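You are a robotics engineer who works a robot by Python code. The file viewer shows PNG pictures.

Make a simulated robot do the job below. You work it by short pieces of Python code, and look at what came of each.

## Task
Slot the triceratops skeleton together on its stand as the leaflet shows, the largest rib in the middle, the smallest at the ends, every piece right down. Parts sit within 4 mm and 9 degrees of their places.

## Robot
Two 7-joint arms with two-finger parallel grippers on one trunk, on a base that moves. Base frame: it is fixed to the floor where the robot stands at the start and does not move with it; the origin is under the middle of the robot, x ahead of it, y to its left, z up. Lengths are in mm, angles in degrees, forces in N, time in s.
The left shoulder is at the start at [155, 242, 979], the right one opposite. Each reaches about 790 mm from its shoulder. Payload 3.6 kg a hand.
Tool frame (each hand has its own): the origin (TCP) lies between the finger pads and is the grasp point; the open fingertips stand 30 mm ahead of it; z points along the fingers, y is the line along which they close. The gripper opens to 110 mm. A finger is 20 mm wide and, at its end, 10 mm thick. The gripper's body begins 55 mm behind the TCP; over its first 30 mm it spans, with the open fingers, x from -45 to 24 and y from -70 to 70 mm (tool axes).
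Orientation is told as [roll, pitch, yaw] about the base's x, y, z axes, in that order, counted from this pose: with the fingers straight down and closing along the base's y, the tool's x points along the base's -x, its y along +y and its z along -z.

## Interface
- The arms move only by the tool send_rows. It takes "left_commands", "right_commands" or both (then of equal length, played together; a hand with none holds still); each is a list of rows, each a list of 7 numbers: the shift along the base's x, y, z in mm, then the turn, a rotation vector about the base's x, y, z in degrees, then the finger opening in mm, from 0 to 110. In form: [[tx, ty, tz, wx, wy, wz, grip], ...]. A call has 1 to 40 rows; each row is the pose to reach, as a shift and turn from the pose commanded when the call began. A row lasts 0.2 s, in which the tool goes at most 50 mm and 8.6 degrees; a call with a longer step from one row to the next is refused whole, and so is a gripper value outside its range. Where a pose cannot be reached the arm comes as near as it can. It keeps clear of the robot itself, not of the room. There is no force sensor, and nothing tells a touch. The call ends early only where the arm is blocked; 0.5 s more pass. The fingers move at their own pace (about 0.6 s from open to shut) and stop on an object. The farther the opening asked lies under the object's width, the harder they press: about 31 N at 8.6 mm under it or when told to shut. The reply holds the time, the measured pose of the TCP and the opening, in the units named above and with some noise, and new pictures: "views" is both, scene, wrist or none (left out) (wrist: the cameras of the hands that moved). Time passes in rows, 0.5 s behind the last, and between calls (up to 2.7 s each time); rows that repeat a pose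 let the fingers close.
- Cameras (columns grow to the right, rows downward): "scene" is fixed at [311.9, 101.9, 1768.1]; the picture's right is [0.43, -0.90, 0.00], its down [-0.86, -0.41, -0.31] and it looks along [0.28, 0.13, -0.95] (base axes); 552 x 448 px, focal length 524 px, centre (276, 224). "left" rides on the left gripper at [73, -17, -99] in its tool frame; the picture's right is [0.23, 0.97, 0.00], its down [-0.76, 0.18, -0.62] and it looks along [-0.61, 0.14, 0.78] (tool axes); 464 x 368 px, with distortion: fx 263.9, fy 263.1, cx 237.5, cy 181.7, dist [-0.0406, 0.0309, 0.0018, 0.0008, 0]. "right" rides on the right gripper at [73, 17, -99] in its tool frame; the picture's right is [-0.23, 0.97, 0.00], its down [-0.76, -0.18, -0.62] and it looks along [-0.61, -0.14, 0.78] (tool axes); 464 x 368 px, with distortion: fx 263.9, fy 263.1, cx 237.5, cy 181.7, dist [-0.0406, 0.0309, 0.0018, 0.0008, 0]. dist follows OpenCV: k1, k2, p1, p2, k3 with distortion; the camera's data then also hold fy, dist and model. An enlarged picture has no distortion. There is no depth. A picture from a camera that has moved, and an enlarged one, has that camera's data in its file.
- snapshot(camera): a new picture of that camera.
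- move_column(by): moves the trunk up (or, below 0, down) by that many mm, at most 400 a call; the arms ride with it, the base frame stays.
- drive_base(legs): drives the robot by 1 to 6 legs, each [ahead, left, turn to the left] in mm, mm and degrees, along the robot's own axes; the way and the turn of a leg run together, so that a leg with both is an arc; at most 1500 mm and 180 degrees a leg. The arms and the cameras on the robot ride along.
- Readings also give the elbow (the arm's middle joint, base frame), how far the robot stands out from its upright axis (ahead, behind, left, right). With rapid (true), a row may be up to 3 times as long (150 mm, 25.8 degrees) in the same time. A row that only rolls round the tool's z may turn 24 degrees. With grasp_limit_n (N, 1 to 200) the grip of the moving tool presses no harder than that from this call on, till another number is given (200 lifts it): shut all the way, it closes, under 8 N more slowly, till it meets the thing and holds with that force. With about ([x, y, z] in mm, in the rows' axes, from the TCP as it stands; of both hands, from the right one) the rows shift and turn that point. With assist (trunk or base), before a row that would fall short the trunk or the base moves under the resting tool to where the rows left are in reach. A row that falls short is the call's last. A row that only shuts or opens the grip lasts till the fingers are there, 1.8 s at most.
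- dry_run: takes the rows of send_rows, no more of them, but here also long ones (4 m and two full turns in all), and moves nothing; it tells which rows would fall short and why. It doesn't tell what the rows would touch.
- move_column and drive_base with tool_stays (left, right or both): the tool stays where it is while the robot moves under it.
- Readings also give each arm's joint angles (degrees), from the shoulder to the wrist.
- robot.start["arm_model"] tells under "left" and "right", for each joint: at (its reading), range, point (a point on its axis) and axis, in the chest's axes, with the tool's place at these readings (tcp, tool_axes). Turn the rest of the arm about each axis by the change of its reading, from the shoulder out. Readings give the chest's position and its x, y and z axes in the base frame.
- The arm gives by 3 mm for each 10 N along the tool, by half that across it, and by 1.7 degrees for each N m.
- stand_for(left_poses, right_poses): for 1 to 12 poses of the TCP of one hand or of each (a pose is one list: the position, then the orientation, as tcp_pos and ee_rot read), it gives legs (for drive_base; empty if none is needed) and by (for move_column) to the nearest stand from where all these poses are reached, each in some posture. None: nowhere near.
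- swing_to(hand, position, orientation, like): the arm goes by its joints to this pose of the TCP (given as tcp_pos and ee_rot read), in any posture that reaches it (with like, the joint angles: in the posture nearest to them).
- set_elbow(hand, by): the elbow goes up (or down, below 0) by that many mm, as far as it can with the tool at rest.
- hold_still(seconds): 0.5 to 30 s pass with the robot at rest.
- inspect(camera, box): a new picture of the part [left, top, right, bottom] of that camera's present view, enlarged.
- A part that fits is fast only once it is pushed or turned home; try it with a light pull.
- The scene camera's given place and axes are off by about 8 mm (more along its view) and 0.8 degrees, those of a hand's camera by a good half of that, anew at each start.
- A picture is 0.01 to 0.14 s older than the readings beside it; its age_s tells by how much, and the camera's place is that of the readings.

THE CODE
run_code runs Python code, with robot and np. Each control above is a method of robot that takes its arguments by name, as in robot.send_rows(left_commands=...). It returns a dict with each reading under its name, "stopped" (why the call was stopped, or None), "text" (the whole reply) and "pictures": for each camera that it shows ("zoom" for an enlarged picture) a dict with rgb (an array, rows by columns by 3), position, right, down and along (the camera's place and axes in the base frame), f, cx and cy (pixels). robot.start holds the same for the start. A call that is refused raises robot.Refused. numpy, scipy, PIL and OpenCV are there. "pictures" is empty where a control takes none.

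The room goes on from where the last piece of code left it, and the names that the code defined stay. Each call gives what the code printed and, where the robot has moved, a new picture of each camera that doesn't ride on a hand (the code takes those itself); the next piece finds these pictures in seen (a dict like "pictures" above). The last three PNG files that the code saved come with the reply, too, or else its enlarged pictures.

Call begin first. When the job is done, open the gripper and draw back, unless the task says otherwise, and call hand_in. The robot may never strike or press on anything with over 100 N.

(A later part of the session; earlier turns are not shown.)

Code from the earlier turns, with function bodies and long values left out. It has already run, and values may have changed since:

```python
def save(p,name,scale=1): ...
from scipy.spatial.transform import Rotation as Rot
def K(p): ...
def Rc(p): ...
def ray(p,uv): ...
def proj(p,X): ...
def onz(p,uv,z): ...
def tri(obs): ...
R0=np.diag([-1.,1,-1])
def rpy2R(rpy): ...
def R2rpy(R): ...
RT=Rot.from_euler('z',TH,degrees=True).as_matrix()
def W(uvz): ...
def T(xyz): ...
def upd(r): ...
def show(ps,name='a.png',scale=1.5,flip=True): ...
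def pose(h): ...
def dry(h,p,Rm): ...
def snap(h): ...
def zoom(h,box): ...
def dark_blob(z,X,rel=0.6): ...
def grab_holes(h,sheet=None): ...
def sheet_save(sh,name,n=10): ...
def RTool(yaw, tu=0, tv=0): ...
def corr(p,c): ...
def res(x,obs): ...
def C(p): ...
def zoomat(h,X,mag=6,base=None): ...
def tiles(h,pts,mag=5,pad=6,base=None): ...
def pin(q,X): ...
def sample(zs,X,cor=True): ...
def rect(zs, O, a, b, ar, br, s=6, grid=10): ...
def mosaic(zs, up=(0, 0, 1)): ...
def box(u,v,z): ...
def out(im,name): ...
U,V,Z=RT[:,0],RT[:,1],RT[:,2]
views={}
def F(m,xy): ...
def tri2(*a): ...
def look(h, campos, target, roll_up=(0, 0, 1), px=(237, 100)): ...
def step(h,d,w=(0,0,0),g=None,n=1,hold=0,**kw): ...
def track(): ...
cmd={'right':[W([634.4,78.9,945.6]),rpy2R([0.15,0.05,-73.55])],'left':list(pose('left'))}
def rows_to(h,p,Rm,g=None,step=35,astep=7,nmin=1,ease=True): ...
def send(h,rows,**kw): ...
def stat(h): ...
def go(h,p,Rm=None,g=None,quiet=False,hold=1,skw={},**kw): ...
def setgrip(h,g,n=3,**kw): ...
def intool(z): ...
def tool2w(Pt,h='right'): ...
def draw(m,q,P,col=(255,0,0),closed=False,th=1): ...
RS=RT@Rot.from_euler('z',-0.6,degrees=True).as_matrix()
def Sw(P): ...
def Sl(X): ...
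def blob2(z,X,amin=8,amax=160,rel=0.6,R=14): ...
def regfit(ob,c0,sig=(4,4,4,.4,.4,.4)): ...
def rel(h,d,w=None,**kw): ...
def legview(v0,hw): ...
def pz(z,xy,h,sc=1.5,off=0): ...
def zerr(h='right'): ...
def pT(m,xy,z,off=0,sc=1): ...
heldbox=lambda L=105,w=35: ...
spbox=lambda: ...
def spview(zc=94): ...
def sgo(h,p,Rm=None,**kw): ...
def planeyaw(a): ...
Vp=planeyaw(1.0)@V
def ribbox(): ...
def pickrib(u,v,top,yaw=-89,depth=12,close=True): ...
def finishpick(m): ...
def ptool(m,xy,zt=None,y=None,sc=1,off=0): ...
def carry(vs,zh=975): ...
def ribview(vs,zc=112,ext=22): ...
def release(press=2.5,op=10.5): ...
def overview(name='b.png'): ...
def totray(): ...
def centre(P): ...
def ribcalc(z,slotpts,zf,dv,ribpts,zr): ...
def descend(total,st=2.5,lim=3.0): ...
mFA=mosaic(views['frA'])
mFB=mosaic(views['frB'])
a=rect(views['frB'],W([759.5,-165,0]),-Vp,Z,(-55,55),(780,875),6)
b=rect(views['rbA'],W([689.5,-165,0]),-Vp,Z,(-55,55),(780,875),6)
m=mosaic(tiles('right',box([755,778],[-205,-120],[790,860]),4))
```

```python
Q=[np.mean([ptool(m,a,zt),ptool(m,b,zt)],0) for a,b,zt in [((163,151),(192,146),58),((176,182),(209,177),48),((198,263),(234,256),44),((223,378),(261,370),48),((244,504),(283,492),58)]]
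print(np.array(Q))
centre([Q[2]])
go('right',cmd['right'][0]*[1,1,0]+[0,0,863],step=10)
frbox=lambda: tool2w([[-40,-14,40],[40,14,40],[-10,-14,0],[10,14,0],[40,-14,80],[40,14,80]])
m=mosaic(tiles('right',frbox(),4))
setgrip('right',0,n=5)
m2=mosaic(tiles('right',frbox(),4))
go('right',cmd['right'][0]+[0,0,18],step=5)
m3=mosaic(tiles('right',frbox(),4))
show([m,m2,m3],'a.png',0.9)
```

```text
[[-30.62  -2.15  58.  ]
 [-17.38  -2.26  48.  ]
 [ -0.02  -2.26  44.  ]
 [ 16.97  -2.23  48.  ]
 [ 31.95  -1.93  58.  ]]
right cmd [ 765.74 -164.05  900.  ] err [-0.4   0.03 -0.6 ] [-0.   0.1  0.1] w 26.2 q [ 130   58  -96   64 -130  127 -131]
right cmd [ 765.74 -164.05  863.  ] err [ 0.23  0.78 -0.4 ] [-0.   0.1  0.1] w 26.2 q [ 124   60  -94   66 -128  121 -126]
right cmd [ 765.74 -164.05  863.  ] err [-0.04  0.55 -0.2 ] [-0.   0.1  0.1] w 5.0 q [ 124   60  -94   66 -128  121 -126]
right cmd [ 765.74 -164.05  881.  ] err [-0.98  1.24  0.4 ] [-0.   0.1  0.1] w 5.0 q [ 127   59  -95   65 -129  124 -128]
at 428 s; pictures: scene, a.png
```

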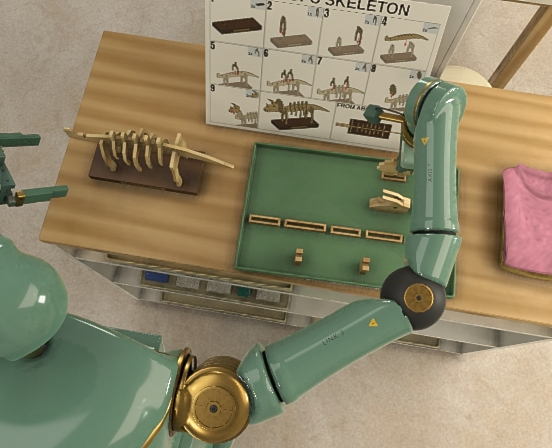

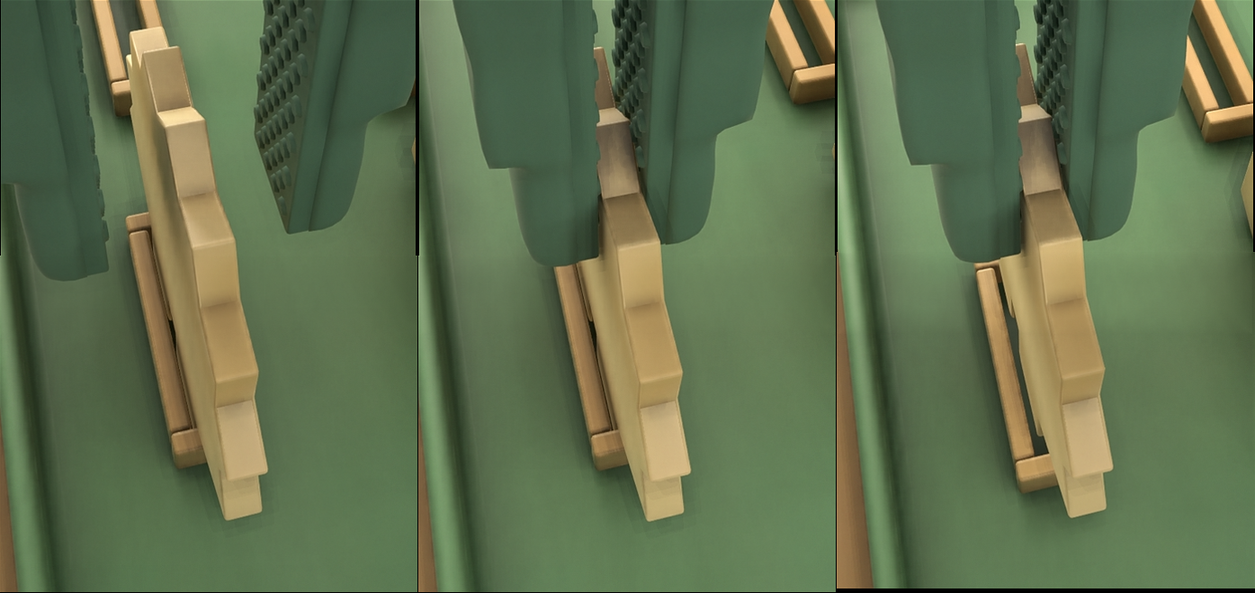

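```python
for cp in [[540,620,935],[560,640,935],[520,600,960],[580,680,935]]:
    pp,Rm=look('left',W(cp),W([711,430,905]),-Z,px=(237,130))
    print(cp,T(pp),T(Rm[:,2]),dry('left',pp,Rm))
print(dry('left',cmd['left'][0]+W([5,60,10]),cmd['left'][1]))
```

```text
[540, 620, 935] [626.95 531.55 940.91] [ 0.47 -0.69 -0.55] left hand would fall short: row 3, 4 (row 3: joint 4, 7 at its end (1 is at the shoulder); short by 19.0 mm and 2.0 degrees; another posture of the arm reaches the last pose; with assist the robot looks for a place from which the rows are in reach)
[560, 640, 935] [636.77 542.59 941.08] [ 0.39 -0.74 -0.54] left hand would fall short: row 3, 4, 5 (row 3: joint 7 at its end (1 is at the shoulder); short by 25.0 mm and 5.0 degrees; another posture of the arm reaches the last pose; with assist the robot looks for a place from which the rows are in reach)
[520, 600, 960] [616.19 521.69 954.12] [ 0.5  -0.6  -0.62] every row is in reach
[580, 680, 935] [642.31 572.84 942.26] [ 0.29 -0.79 -0.54] left hand would fall short: row 3, 4, 5, 6 (row 3: joint 7 at its end (1 is at the shoulder); short by 26.0 mm and 7.0 degrees; another posture of the arm reaches the last pose; with assist the robot looks for a place from which the rows are in reach)
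left hand would fall short: row 4 (row 4: joint 7 at its end (1 is at the shoulder); short by 10.0 mm and 2.0 degrees; another posture of the arm reaches the last pose; with assist the robot looks for a place from which the rows are in reach)
at 428 s; pictures: scene
```

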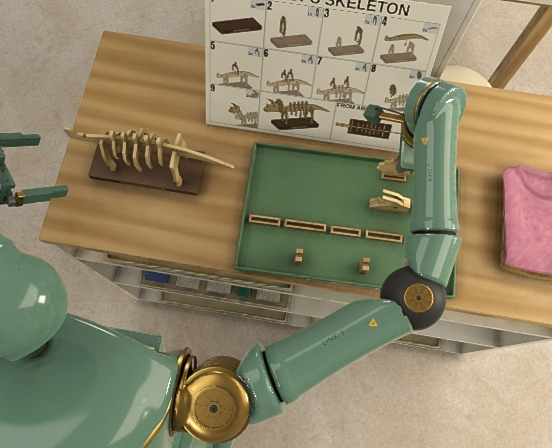

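```python
ppL3,RmL3=look('left',W([610,700,925]),W([711,440,915]),Z,px=(237,105))
print(T(ppL3),T(RmL3[:,2]))
sgo('left',W([625,545,965]),RmL3)
sgo('left',ppL3,RmL3)
sgo('right',cmd['right'][0]+W([-15,0,50]),step=20,quiet=True)
sgo('right',W([700,-100,980]),RTool(-85),quiet=True)
sgo('right',W([675,150,1030]),RTool(-45),quiet=True)
sgo('right',Sw([-1,34.4+0.8,226]),RTool(-0.6,0.2,0.3),quiet=True)
sgo('right',Sw([-1,34.4+0.8,181]),step=15,hold=2)
def frview(vs,zc):
    zl=[zoomat('left',Sw([0,vs,zc]),6)]
    a=rect(zl,Sw([-3,vs,0]),-RS[:,1],Z,(-22,22),(zc-20,zc+20),14,grid=5)
    b=rect(zl,Sw([0,vs+3,0]),-RS[:,0],Z,(-22,22),(zc-20,zc+20),14,grid=5)
    out(np.hstack([a,b]),'a.png')
    z=zoomat('right',Sw([-12,vs,zc]),4)
    show([z],'b.png',2); return z
z=frview(34.4,102)
```

```text
[645.66 586.38 889.81] [ 0.42 -0.84  0.33]
left cmd [625. 545. 965.] err [ 1.58  0.3  -0.9 ] [-0.23  0.04 -0.08] w 110.0 q [ -42   90   47  134   38   42 -158]
left cmd [645.66 586.38 889.81] err [-0.28 -0.14 -1.61] [-0.22  0.01  0.12] w 110.0 q [ -47   96   37  120   29   63 -169]
right cmd [710.37 427.61 985.  ] err [ 0.4  1.6 -0.8] [ 0.1 -0.1  0.1] w 5.0 q [ 136  -12  -86   51 -117  129 -160]
at 445 s; pictures: scene, a.png, b.png
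```

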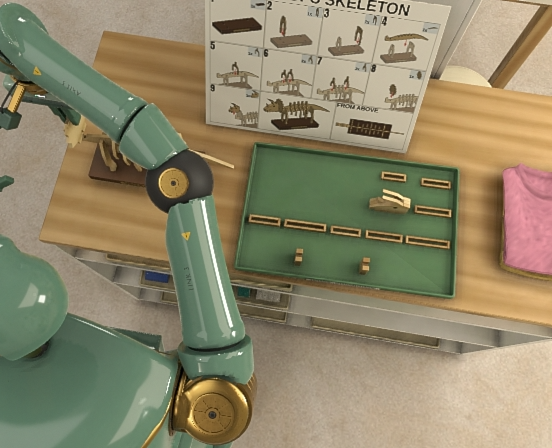

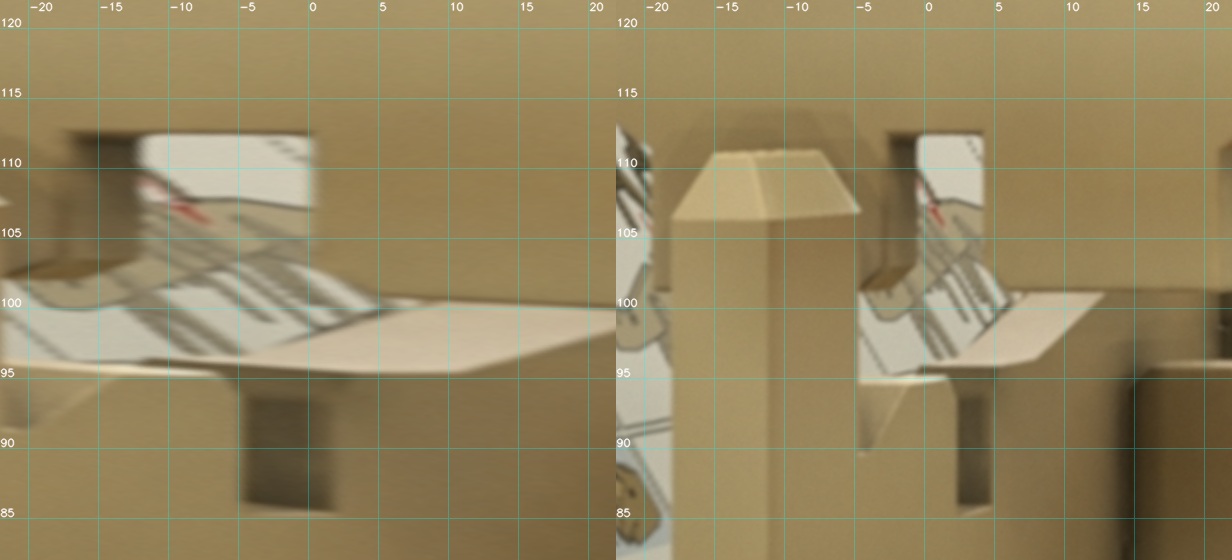

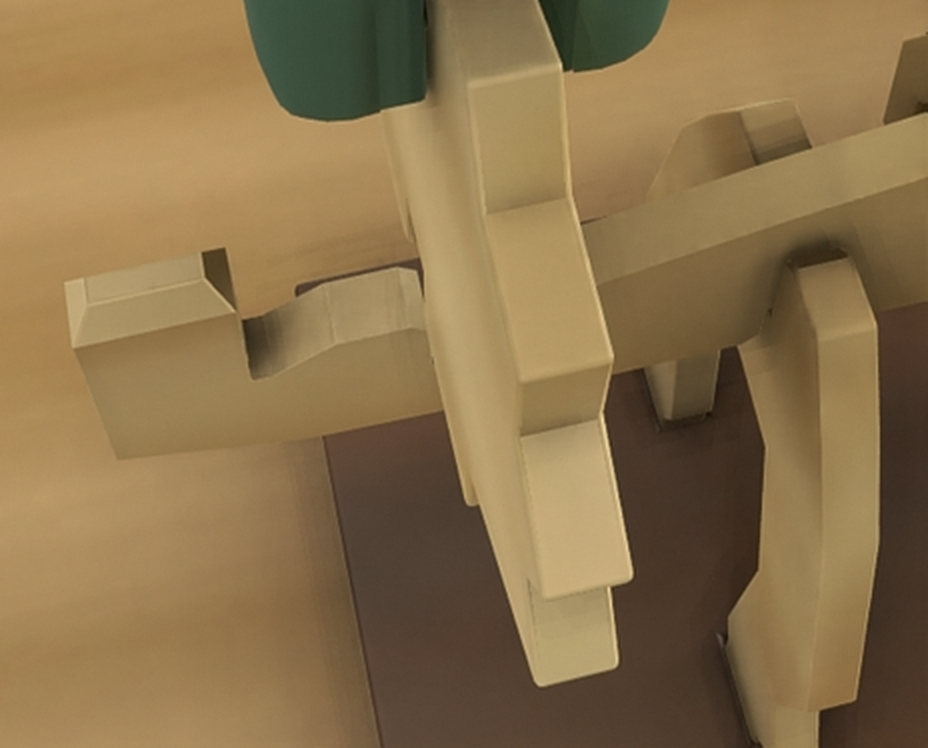

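```python
print('slot floor corner',pz(z,(432,359),86.5,2),'chamfer top',pz(z,(411,327),96.5,2),pz(z,(400,267),96.5,2))
print('frill face bottom',pz(z,(410,242),102.4,2),pz(z,(467,505),102.4,2))
print('post',pz(z,(73,348),109,2),pz(z,(239,313),109,2),pz(z,(87,303),114,2),pz(z,(206,278),114,2),pz(z,(84,278),114,2),pz(z,(201,253),114,2))
print('leg top',pz(z,(793,269),94,2),pz(z,(851,259),94,2))
print(Sl(C(z)['position']))
```

```text
slot floor corner [-4.31 35.87 86.5 ] chamfer top [-4.7  37.71 96.5 ] [ 1.13 37.49 96.5 ]
frill face bottom [  0.75  36.46 102.4 ] [-23.02  36.72 102.4 ]
post [ -4.79  66.46 109.  ] [ -5.    52.37 109.  ] [ -3.33  64.36 114.  ] [ -3.46  54.44 114.  ] [ -1.11  64.34 114.  ] [ -1.18  54.51 114.  ]
leg top [-6.5   1.59 94.  ] [-6.82 -4.02 94.  ]
[-76.41  47.98 280.43]
at 445 s; pictures: none, as the robot has not moved
```

```python
rel('right',[1.6,-1.0,-3],step=2,hold=2)
z=frview(34.4,102)
```

```text
right cmd [711.96 426.59 982.  ] err [1.   1.55 0.5 ] [ 0.  -0.1  0.2] w 5.0 q [ 136  -12  -87   51 -117  129 -160]
at 447 s; pictures: scene, a.png, b.png
```

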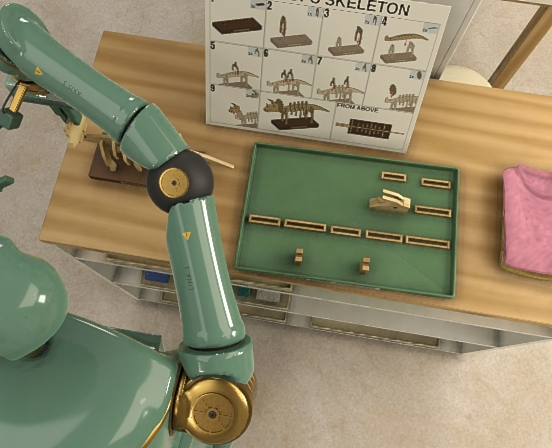

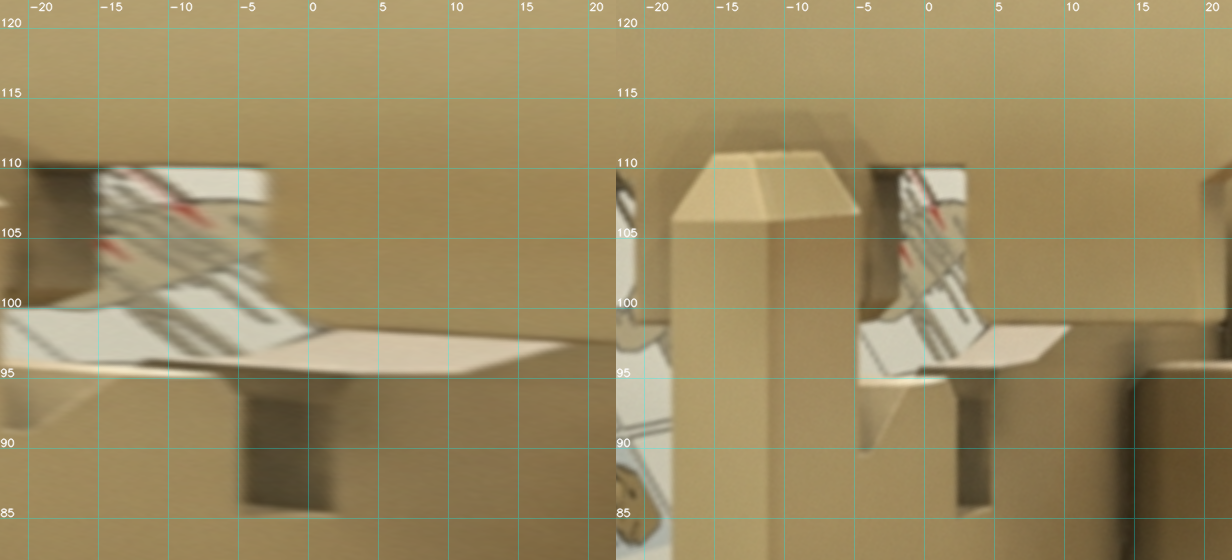

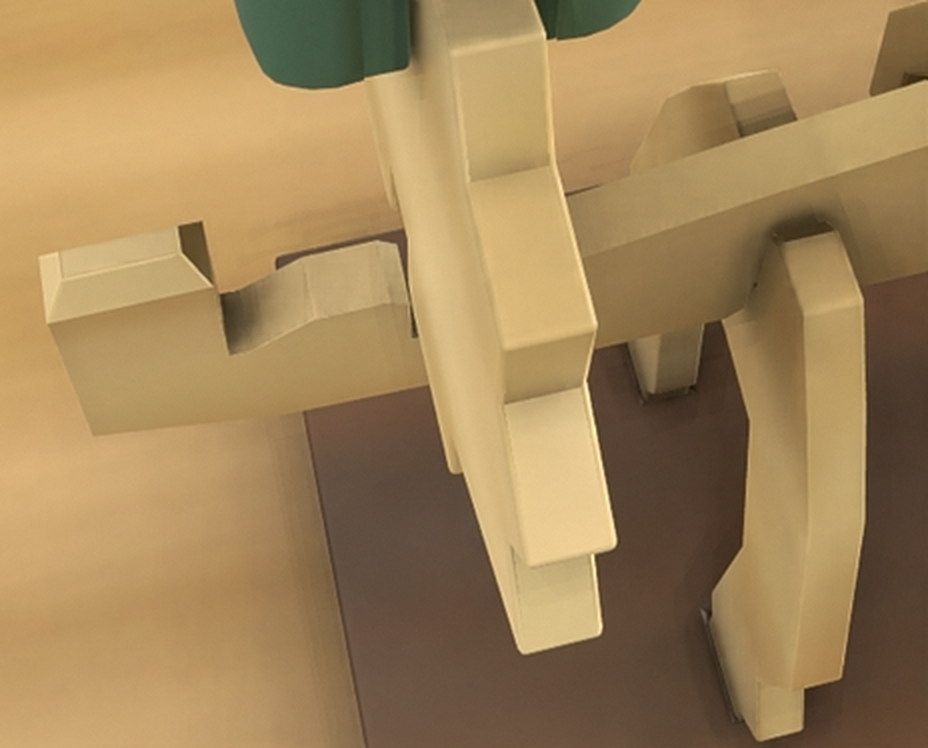

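```python
def spinecheck():
    zl=tiles('left',Sw([[-3,b,c] for b in(70,-240) for c in(50,135)]),6)
    return zl
zl0=spinecheck()
descend(25,lim=2.2)
z=frview(34.4,92)
zl1=spinecheck()
out(np.vstack([rect(q,Sw([-3,0,0]),-RS[:,1],Z,(-80,240),(50,135),4) for q in(zl0,zl1)]),'c.png')
```

```text
down 25.0 z errors [-0.3, 0.1, 0.6, 0.2, -0.4, -0.3, 0.0, 1.0, 0.2, -0.5]
right cmd [711.96 426.59 957.  ] err [-1.04  1.   -0.5 ] [ 0.1 -0.2  0.2] w 5.0 q [ 133  -11  -86   55 -117  126 -155]
at 458 s; pictures: scene, a.png, b.png, c.png
```

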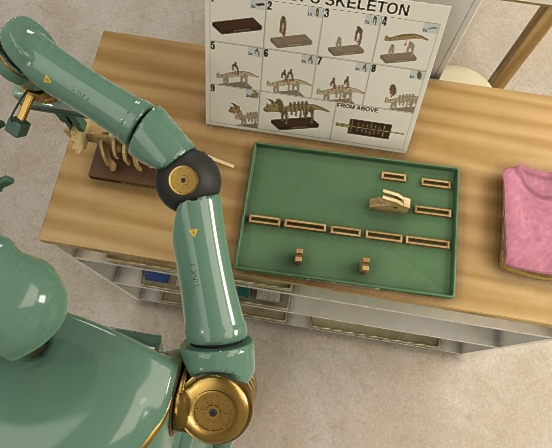

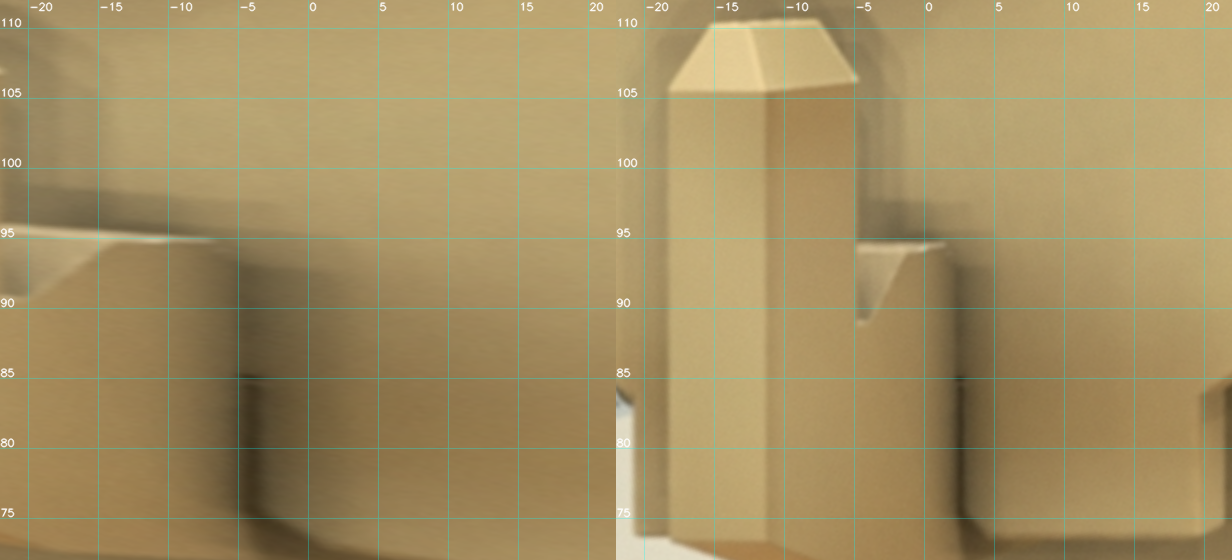

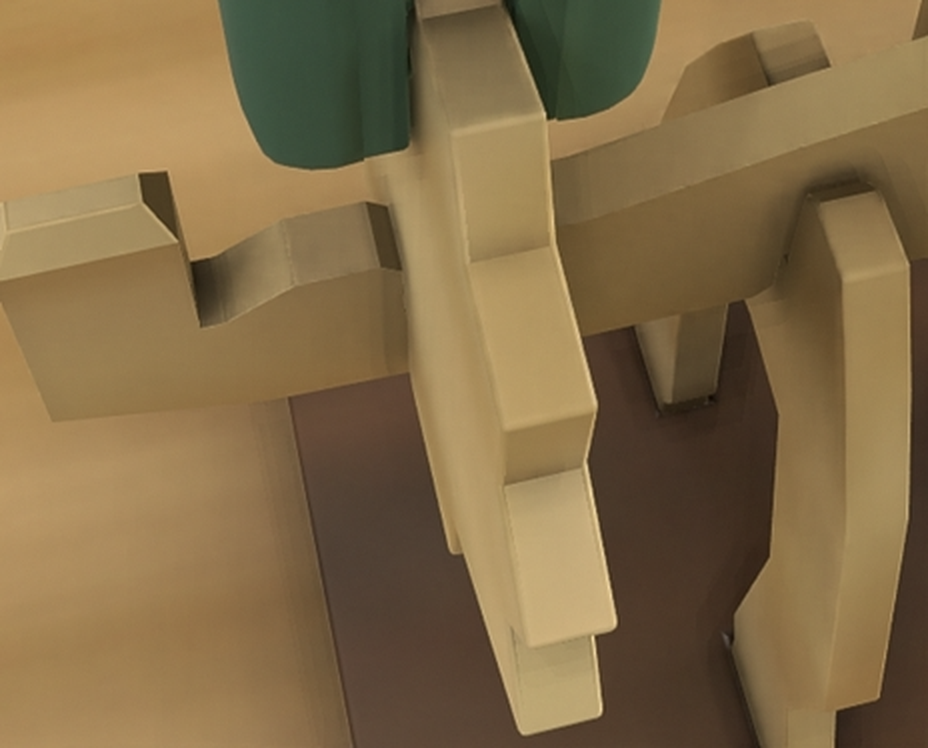

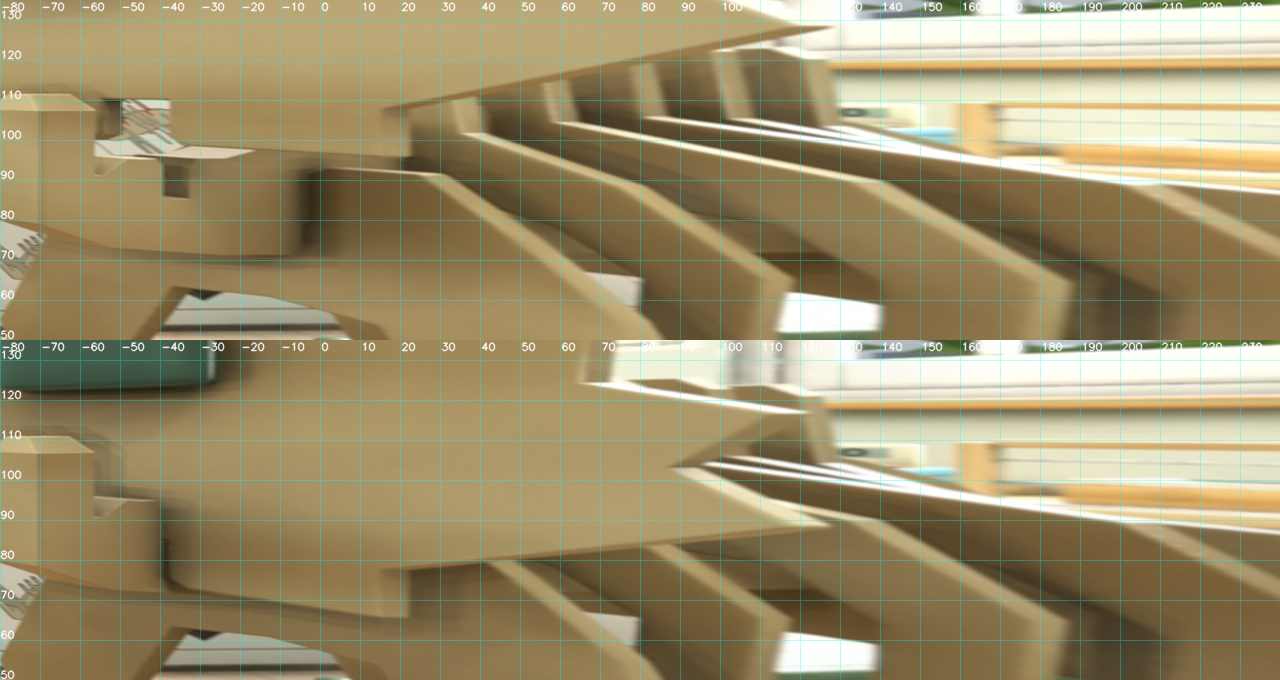

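```python
setgrip('right',16)
rel('right',[0,0,30],step=6,quiet=True)
rel('right',[0,0,30],step=20,g=26,quiet=True)
zl=[zoomat('left',Sw([0,34.4,92]),6)]
b=rect(zl,Sw([0,34.4+3,0]),-RS[:,0],Z,(-22,22),(72,116),12,grid=5); out(b,'a.png')
zl2=spinecheck()
out(np.vstack([rect(q,Sw([-3,0,0]),-RS[:,1],Z,(-80,240),(50,135),4) for q in(zl0,zl2)]),'c.png')
sgo('right',W([675,150,1020]),RTool(-45),quiet=True)
sgo('right',W([660,-40,970]),RTool(-85),quiet=True)
sgo('right',W([700.5,-170,905]),RTool(-89),g=45)
upd(robot.hold_still(seconds=0.5))
m=mosaic(tiles('right',box([685,716],[-205,-115],[785,860]),4)); print(m['rgb'].shape); show([m],'b.png',1)
```

```text
right cmd [711.96 426.59 957.  ] err [1.88 0.66 0.2 ] [ 0.  -0.1  0.2] w 16.5 q [ 133  -11  -86   55 -117  126 -156]
right cmd [ 700.5 -170.   905. ] err [-0.82  0.19 -1.2 ] [0.09 0.3  0.1 ] w 45.5 q [ 135   71  -98   83 -133  132 -128]
(736, 465, 3)
at 468 s; pictures: scene, a.png, c.png, b.png
```

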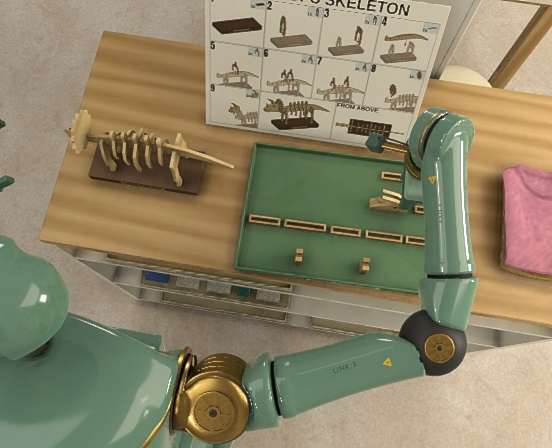

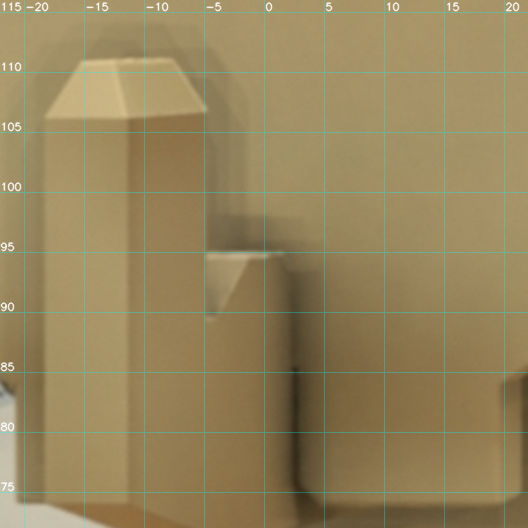

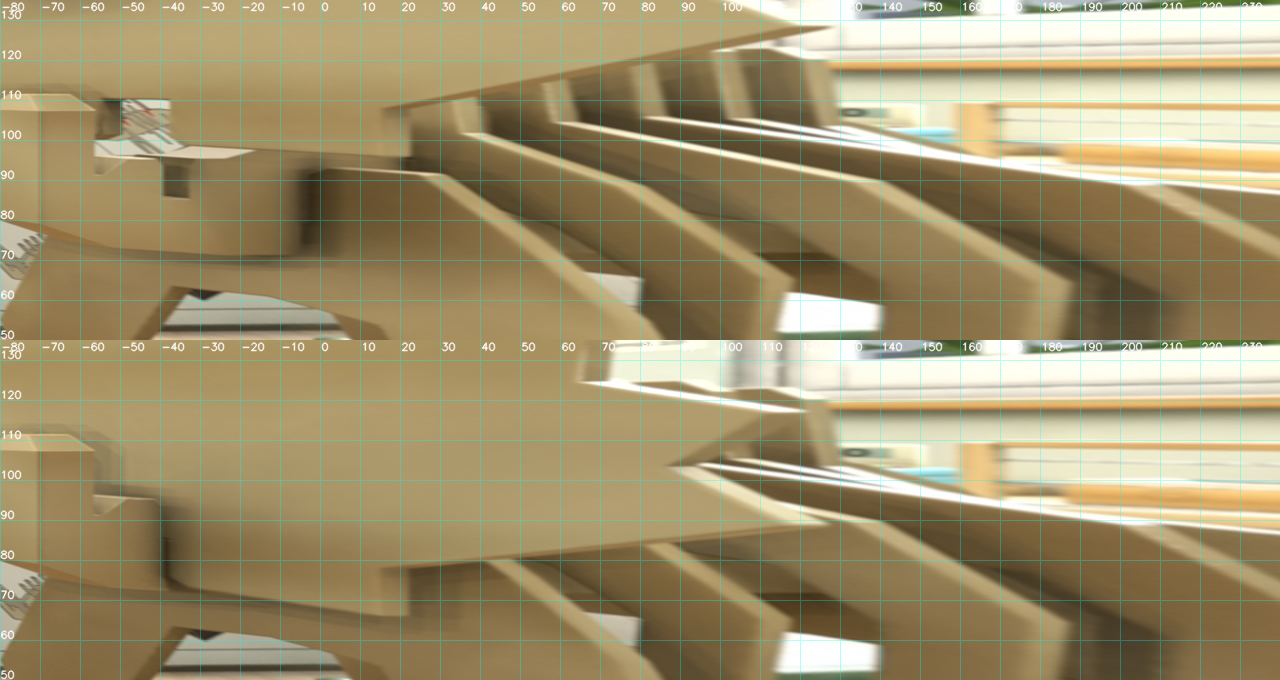

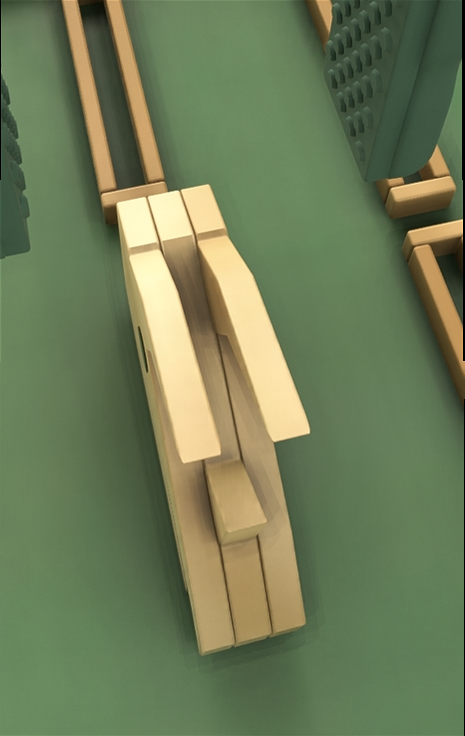

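```python
Q=[[ptool(m,a,905-zz_),ptool(m,b,905-zz_)] for a,b,zz_ in [((117,202),(209,184),825.8),((182,463),(310,433),858.5),((200,655),(305,627),802)]]
Q=np.array(Q); print(Q, Q.mean(1))
c=Q.mean(1); ang=np.degrees(np.arctan2(c[2,1]-c[0,1],c[2,0]-c[0,0])); print(ang)
```

```text
[[[-24.43   7.75  79.2 ]
  [-24.23 -10.43  79.2 ]]

 [[ 34.28   7.6   46.5 ]
  [ 34.44 -10.29  46.5 ]]

 [[ 49.77   8.67 103.  ]
  [ 49.85  -9.69 103.  ]]] [[-24.33  -1.34  79.2 ]
 [ 34.36  -1.35  46.5 ]
 [ 49.81  -0.51 103.  ]]
0.6418198663737646
at 468 s; pictures: none, as the robot has not moved
```

```python
go('right',W([700.3,-171,836]),RTool(-88.7),g=34,step=12)
skbox=lambda: tool2w([[-30,-20,10],[55,20,10],[-30,20,50],[55,-20,50]])
m=mosaic(tiles('right',skbox(),3))
setgrip('right',0,n=5)
m2=mosaic(tiles('right',skbox(),3))
go('right',cmd['right'][0]+[0,0,20],step=6)
m3=mosaic(tiles('right',skbox(),3))
show([m,m2,m3],'a.png',0.9)
print(dry('right',Sw([0,62,240]),RTool(-90.6)))
```

```text
right cmd [ 700.3 -171.   836. ] err [ 0.93 -0.63 -0.6 ] [-0.01  0.3  -0.3 ] w 34.1 q [ 124   74  -95   86 -127  118 -119]
right cmd [ 700.3 -171.   836. ] err [ 0.81 -0.7  -0.3 ] [ 0.11 -0.3  -0.3 ] w 18.2 q [ 123   74  -95   86 -127  118 -118]
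right cmd [ 700.3 -171.   856. ] err [-0.34 -0.35  0.3 ] [ 0.11 -0.3  -0.2 ] w 18.2 q [ 126   74  -95   86 -129  122 -121]
right hand would fall short: row 21 (row 21: joint 2 at its end (1 is at the shoulder); short by 13.0 mm and 0.0 degrees; no clear posture reaches the last pose from here; it does with the base 100.0 mm ahead and 0.0 to the left; it does with the tool turned by [13.0, -7.0, 0.0] degrees about the base axes; with assist the robot looks for a place from which the rows are in reach)
at 473 s; pictures: scene, a.png
```

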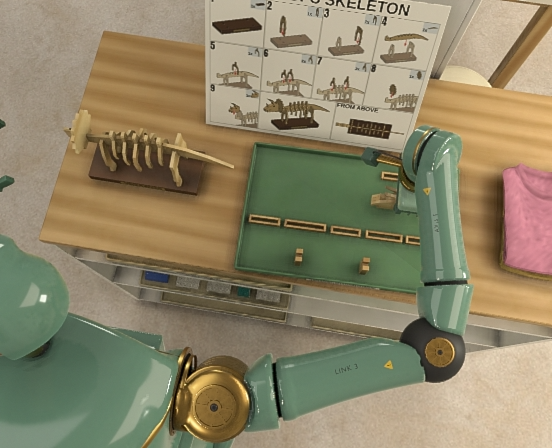

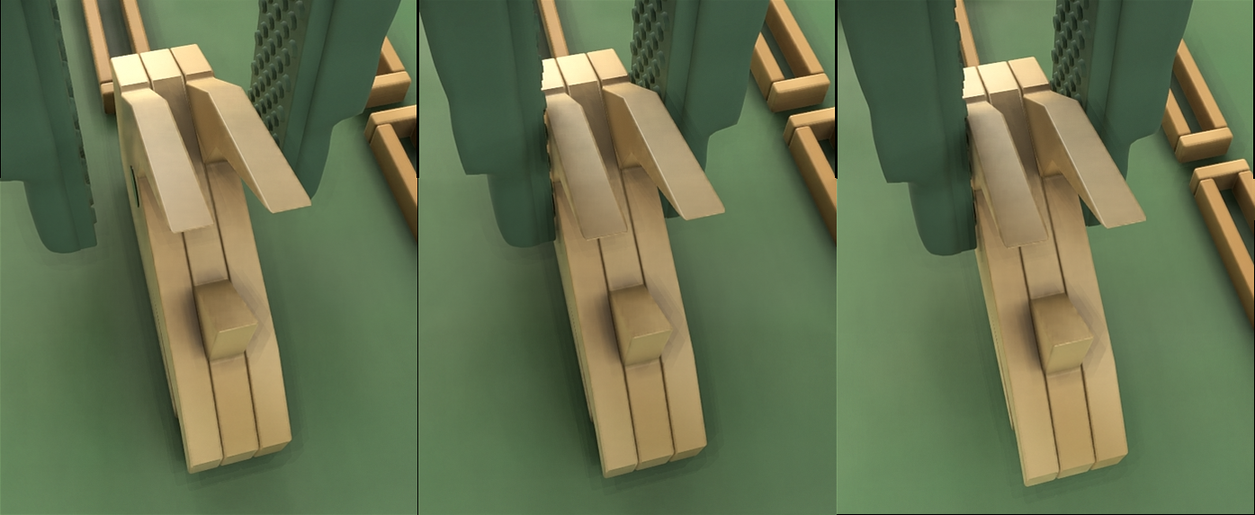

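```python
sgo('right',W([700,-150,940]),step=25,quiet=True)
sgo('right',W([680,60,1030]),RTool(-90),quiet=True)
r=upd(robot.drive_base(legs=[[20,70,0]],tool_stays='left')); print(r['text'])
upd(robot.hold_still(seconds=1.0))
cmd['right']=list(pose('right')); cmd['left']=list(pose('left'))
print(T(cmd['right'][0]),T(cmd['left'][0]))
print(dry('right',Sw([0,62,240]),RTool(-90.6)))
```

```text
t: 478.6
left_tcp_pos: [452.7, 745.1, 889.5]
left_ee_rot: [174.6, 70.3, -52.4]
left_width: 110.0
left_joint angles: [-59.7, 96.5, 49.7, 125.0, 33.3, 57.7, -172.8]
left_elbow: [91.4, 973.9, 962.8]
right_tcp_pos: [633.6, 280.5, 1029.2]
right_ee_rot: [0.2, -0.1, -73.6]
right_width: 18.2
right_joint angles: [145.9, 48.6, -90.4, 94.4, -124.1, 146.6, -98.2]
right_elbow: [509.5, 49.7, 1103.1]
trunk travel left (down, up): [-96.0, 667.0]
robot x, y, heading: [47.3, 386.0, 16.6]
stands out: [591.0, 304.0, 618.0, 523.0]
chest position: [178.5, 425.8, 983.5]
chest axes: [[0.8849, 0.2635, -0.3842], [-0.2853, 0.9584, 0.0003], [0.3683, 0.1093, 0.9233]]
cut short: leg 1
[ 687.07   89.34 1029.5 ] [645.54 586.09 889.6 ]
every row is in reach
at 480 s; pictures: scene
```

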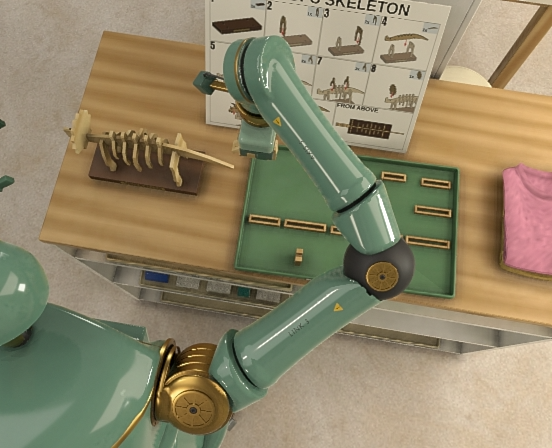

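```python
sgo('right',W([705,300,1044]),RTool(-90.6),quiet=True)
sgo('right',Sw([0,62,240]),RTool(-90.6,0.2,0),hold=2)
upd(robot.hold_still(seconds=0.5))
zl=tiles('left',tool2w([[-30,-12,-25],[55,12,-25],[-30,12,55],[55,-12,55]]),6)
ml=mosaic(zl); show([ml],'a.png',1.5,flip=False)
show([snap('left')],'b.png',1.5,flip=False)
```

```text
right cmd [ 711.65  454.4  1044.  ] err [ 0.17 -0.16 -0.9 ] [-0.1  0.2  0. ] w 18.2 q [ 142  -16  -84   39 -124  142  -84]
at 484 s; pictures: scene, a.png, b.png
```

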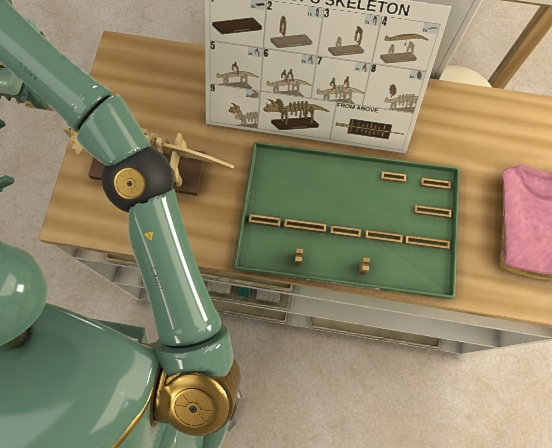

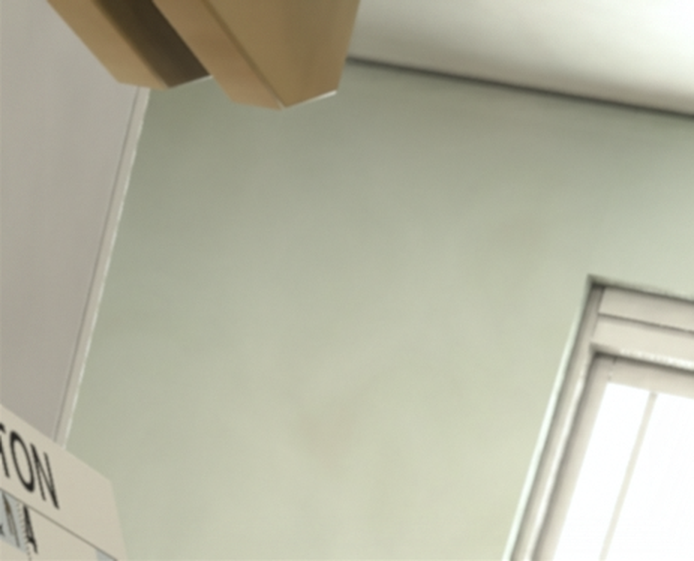

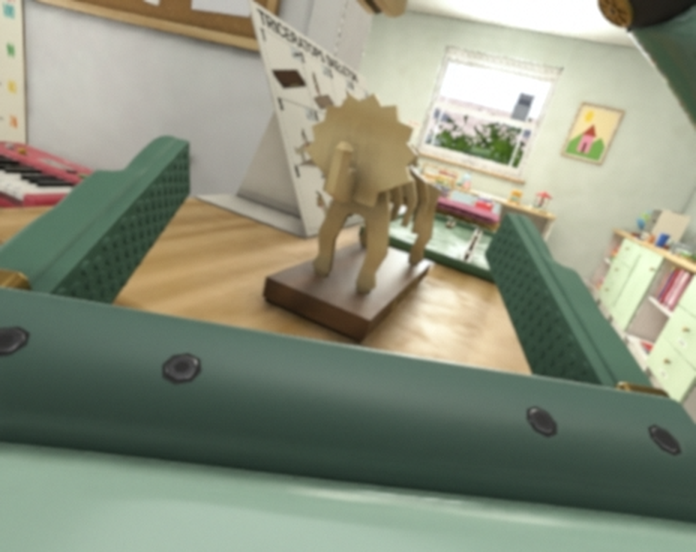

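```python
ok=[]
for cp in [[610,700,900],[640,690,890],[570,650,900],[540,600,910]]:
    for nm,up in [('Z',Z),('Z+U',Z+U),('Z-U',Z-U),('-U',-U),('-Z-U',-Z-U),('-Z',-Z)]:
        pp,Rm=look('left',W(cp),W([711,455,965]),up,px=(237,100))
        d=dry('left',pp,Rm)
        print(cp,nm,T(pp),T(Rm[:,2]),d[:16],('other' if 'another posture' in d else ''))
```

```text
[610, 700, 900] Z [649.47 582.32 896.46] [ 0.39 -0.73  0.56] left hand would  other
[610, 700, 900] Z+U [628.34 577.8  912.27] [ 0.62 -0.68  0.4 ] every row is in  
[610, 700, 900] Z-U [671.13 591.92 898.99] [ 0.16 -0.83  0.54] left hand would  other
[610, 700, 900] -U [684.81 602.4  917.25] [ 0.02 -0.94  0.34] left hand would  other
[610, 700, 900] -Z-U [680.08 607.72 944.64] [ 0.07 -1.    0.05] left hand would  other
[610, 700, 900] -Z [658.94 603.2  960.45] [ 0.3  -0.95 -0.12] every row is in  
[640, 690, 890] Z [667.82 569.03 893.39] [ 0.31 -0.73  0.61] left hand would  other
[640, 690, 890] Z+U [645.68 567.51 909.59] [ 0.55 -0.71  0.44] every row is in  
[640, 690, 890] Z-U [691.02 576.97 896.3 ] [ 0.06 -0.81  0.58] left hand would  other
[640, 690, 890] -U [704.69 586.8  914.16] [-0.08 -0.92  0.38] left hand would  other
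[640, 690, 890] -Z-U [700.38 593.81 940.2 ] [-0.03 -0.99  0.11] left hand would  other
[640, 690, 890] -Z [678.25 592.29 956.4 ] [ 0.2  -0.98 -0.06] left hand would  other
[570, 650, 900] Z [635.82 544.71 899.34] [ 0.54 -0.6   0.58] left hand would  other
[570, 650, 900] Z+U [616.58 535.79 914.32] [ 0.75 -0.51  0.42] left hand would  
[570, 650, 900] Z-U [652.56 557.26 900.66] [ 0.37 -0.74  0.57] left hand would  other
[570, 650, 900] -U [664.72 571.6  917.32] [ 0.24 -0.89  0.39] left hand would  other
[570, 650, 900] -Z-U [658.54 577.35 947.97] [ 0.3  -0.95  0.06] left hand would  other
[570, 650, 900] -Z [639.3  568.43 962.95] [ 0.51 -0.85 -0.1 ] every row is in  
[540, 600, 910] Z [629.05 513.53 906.46] [ 0.68 -0.47  0.56] left hand would  other
[540, 600, 910] Z+U [614.45 501.02 918.85] [ 0.84 -0.33  0.43] left hand would  
[540, 600, 910] Z-U [640.14 526.66 906.58] [ 0.56 -0.61  0.56] left hand would  other
[540, 600, 910] -U [650.6  544.83 921.99] [ 0.45 -0.8   0.4 ] left hand would  other
[540, 600, 910] -Z-U [642.48 548.95 958.06] [ 0.54 -0.84  0.01] left hand would  other
[540, 600, 910] -Z [627.89 536.43 970.45] [ 0.7  -0.71 -0.12] left hand would
at 484 s; pictures: scene
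```

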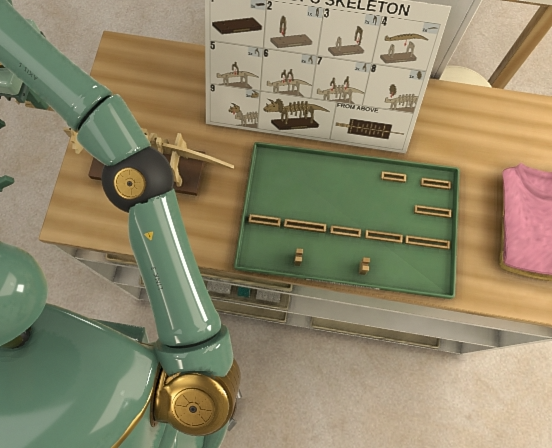

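```python
pp,Rm=look('left',W([610,700,900]),W([711,455,965]),Z+U,px=(237,100))
sgo('left',pp,Rm,hold=3)
upd(robot.hold_still(seconds=0.5))
zl=tiles('left',tool2w([[-30,-12,-25],[55,12,-25],[-30,12,55],[55,-12,55]]),6)
zlu=zl
# upright virtual view
def upview(zs,X,half=(40,35),s=10):
    cp=C(zs[0])['position']; w=(X-cp)/np.linalg.norm(X-cp); a=np.cross(w,Z); a/=np.linalg.norm(a); b=np.cross(a,w)
    return rect(zs,X,a,b,(-half[0],half[0]),(-half[1],half[1]),s,grid=0)
out(upview(zl,tool2w([10,0,25]),(40,45),9),'a.png')
zb=cmd['right'][0][2]-49.5
out(rect(zl,cmd['right'][0]*[1,1,0]+[0,0,zb],-RS[:,1],-RS[:,0],(-55,35),(-20,20),12,grid=5),'b.png')
```

```text
left cmd [628.34 577.8  912.27] err [-0.07  0.68  0.13] [-0.14  0.07  0.04] w 110.0 q [ -56   94   42  138   59   57 -154]
at 487 s; pictures: scene, a.png, b.png
```

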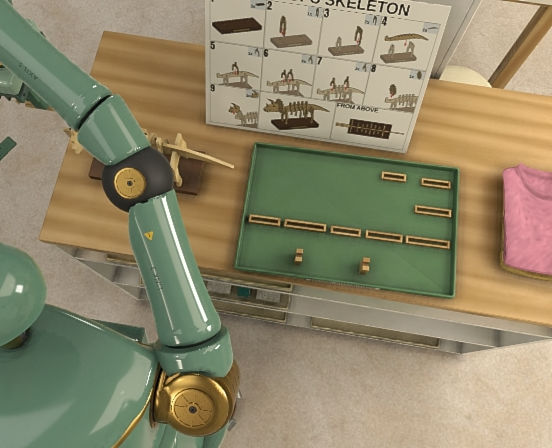

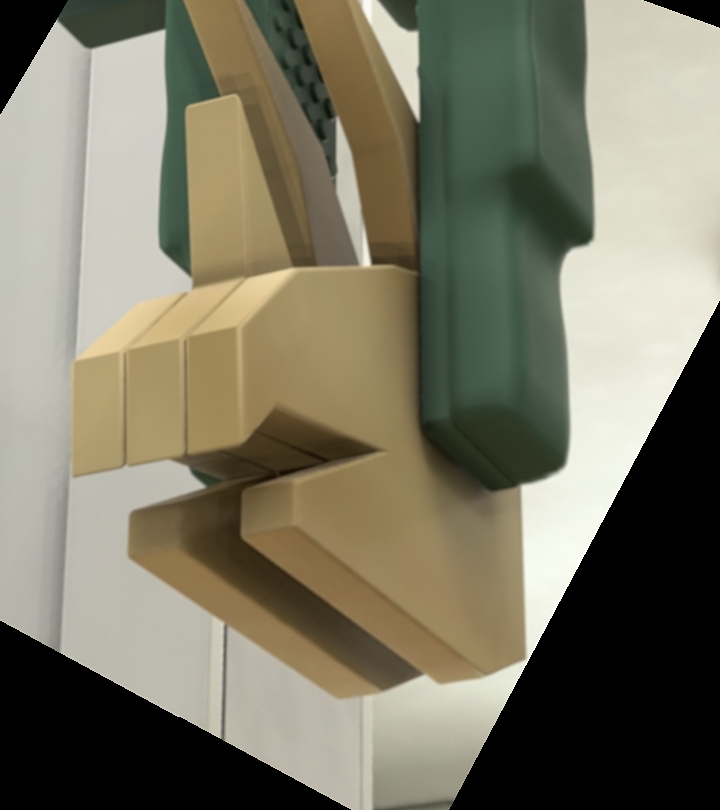

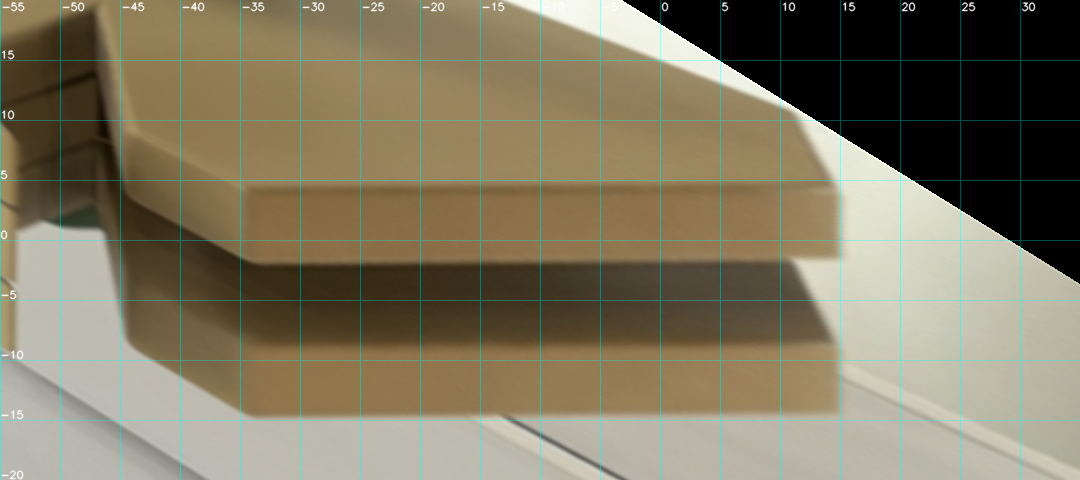

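```python
cpL=C(zlu[0])['position']; Pk=W([705,470,1030]); dd=T(cpL-Pk); yw=np.degrees(np.arctan2(-dd[0],dd[1])); print(T(cpL),yw)
Rk=RT@Rot.from_euler('z',yw,degrees=True).as_matrix()@Rot.from_euler('x',52,degrees=True).as_matrix()@Rot.from_euler('z',-90,degrees=True).as_matrix()@R0
print(dry('right',Pk,Rk))
sgo('right',Pk,Rk,hold=3)
upd(robot.hold_still(seconds=0.5))
zk1=tiles('left',tool2w([[-30,-15,20],[55,15,20],[-30,15,55],[55,-15,55]]),6)
out(upview(zk1,tool2w([10,0,40]),(25,48),10),'a.png')
```

```text
[607.26 695.61 898.15] 23.423582585273575
every row is in reach
right cmd [ 705.  470. 1030.] err [ 0.06 -1.97  0.3 ] [-0.03  0.32 -0.13] w 18.2 q [ 108   -1  -46   68 -110  111  -76]
at 491 s; pictures: scene, a.png
```

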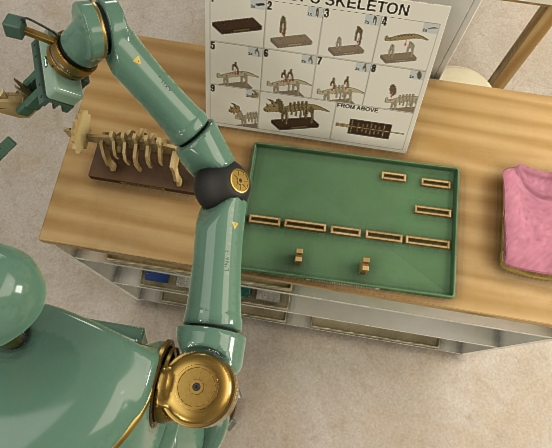

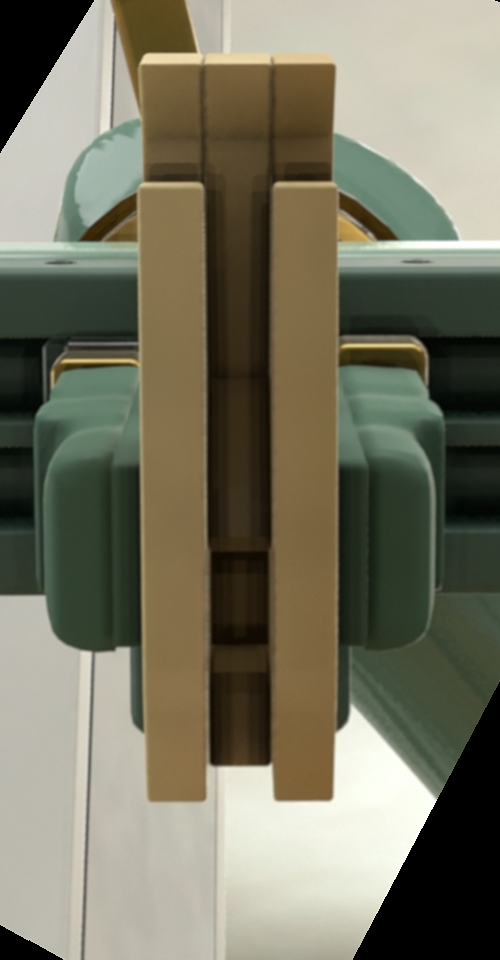

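```python
def keep(): return dict(zs=tiles('left',tool2w([[-30,-15,10],[55,15,10],[-30,15,55],[55,-15,55]]),6),p=cmd['right'][0].copy(),R=cmd['right'][1].copy())
KV=[dict(zs=zk1,p=cmd['right'][0].copy(),R=cmd['right'][1].copy())]
for a in (66,84):
    Rk=RT@Rot.from_euler('z',yw,degrees=True).as_matrix()@Rot.from_euler('x',a,degrees=True).as_matrix()@Rot.from_euler('z',-90,degrees=True).as_matrix()@R0
    sgo('right',Pk,Rk,hold=3); upd(robot.hold_still(seconds=0.5)); KV.append(keep())
ims=[]
for k in KV:
    im=rect(k['zs'],k['p']+k['R']@[0,0,49.5],k['R'][:,1],k['R'][:,0],(-14,14),(-32,48),12,grid=5)
    im=(255*(im/255.)**0.65).astype(np.uint8); ims.append(im)
    print(k['R'].T@(C(k['zs'][0])['position']-k['p']))
out(np.hstack(ims),'a.png')
```

```text
right cmd [ 705.  470. 1030.] err [ 0.18 -0.86  0.4 ] [ 0.35  0.2  -0.13] w 18.2 q [  99   -1  -38   72 -106  104  -74]
right cmd [ 705.  470. 1030.] err [ 0.71 -0.5   0.1 ] [-0.04  0.11 -0.13] w 18.2 q [  88   -4  -30   75 -100   96  -74]
[ 47.56   0.   274.87]
[-20.44   0.   278.25]
[-105.42    0.    258.31]
at 496 s; pictures: scene, a.png
```

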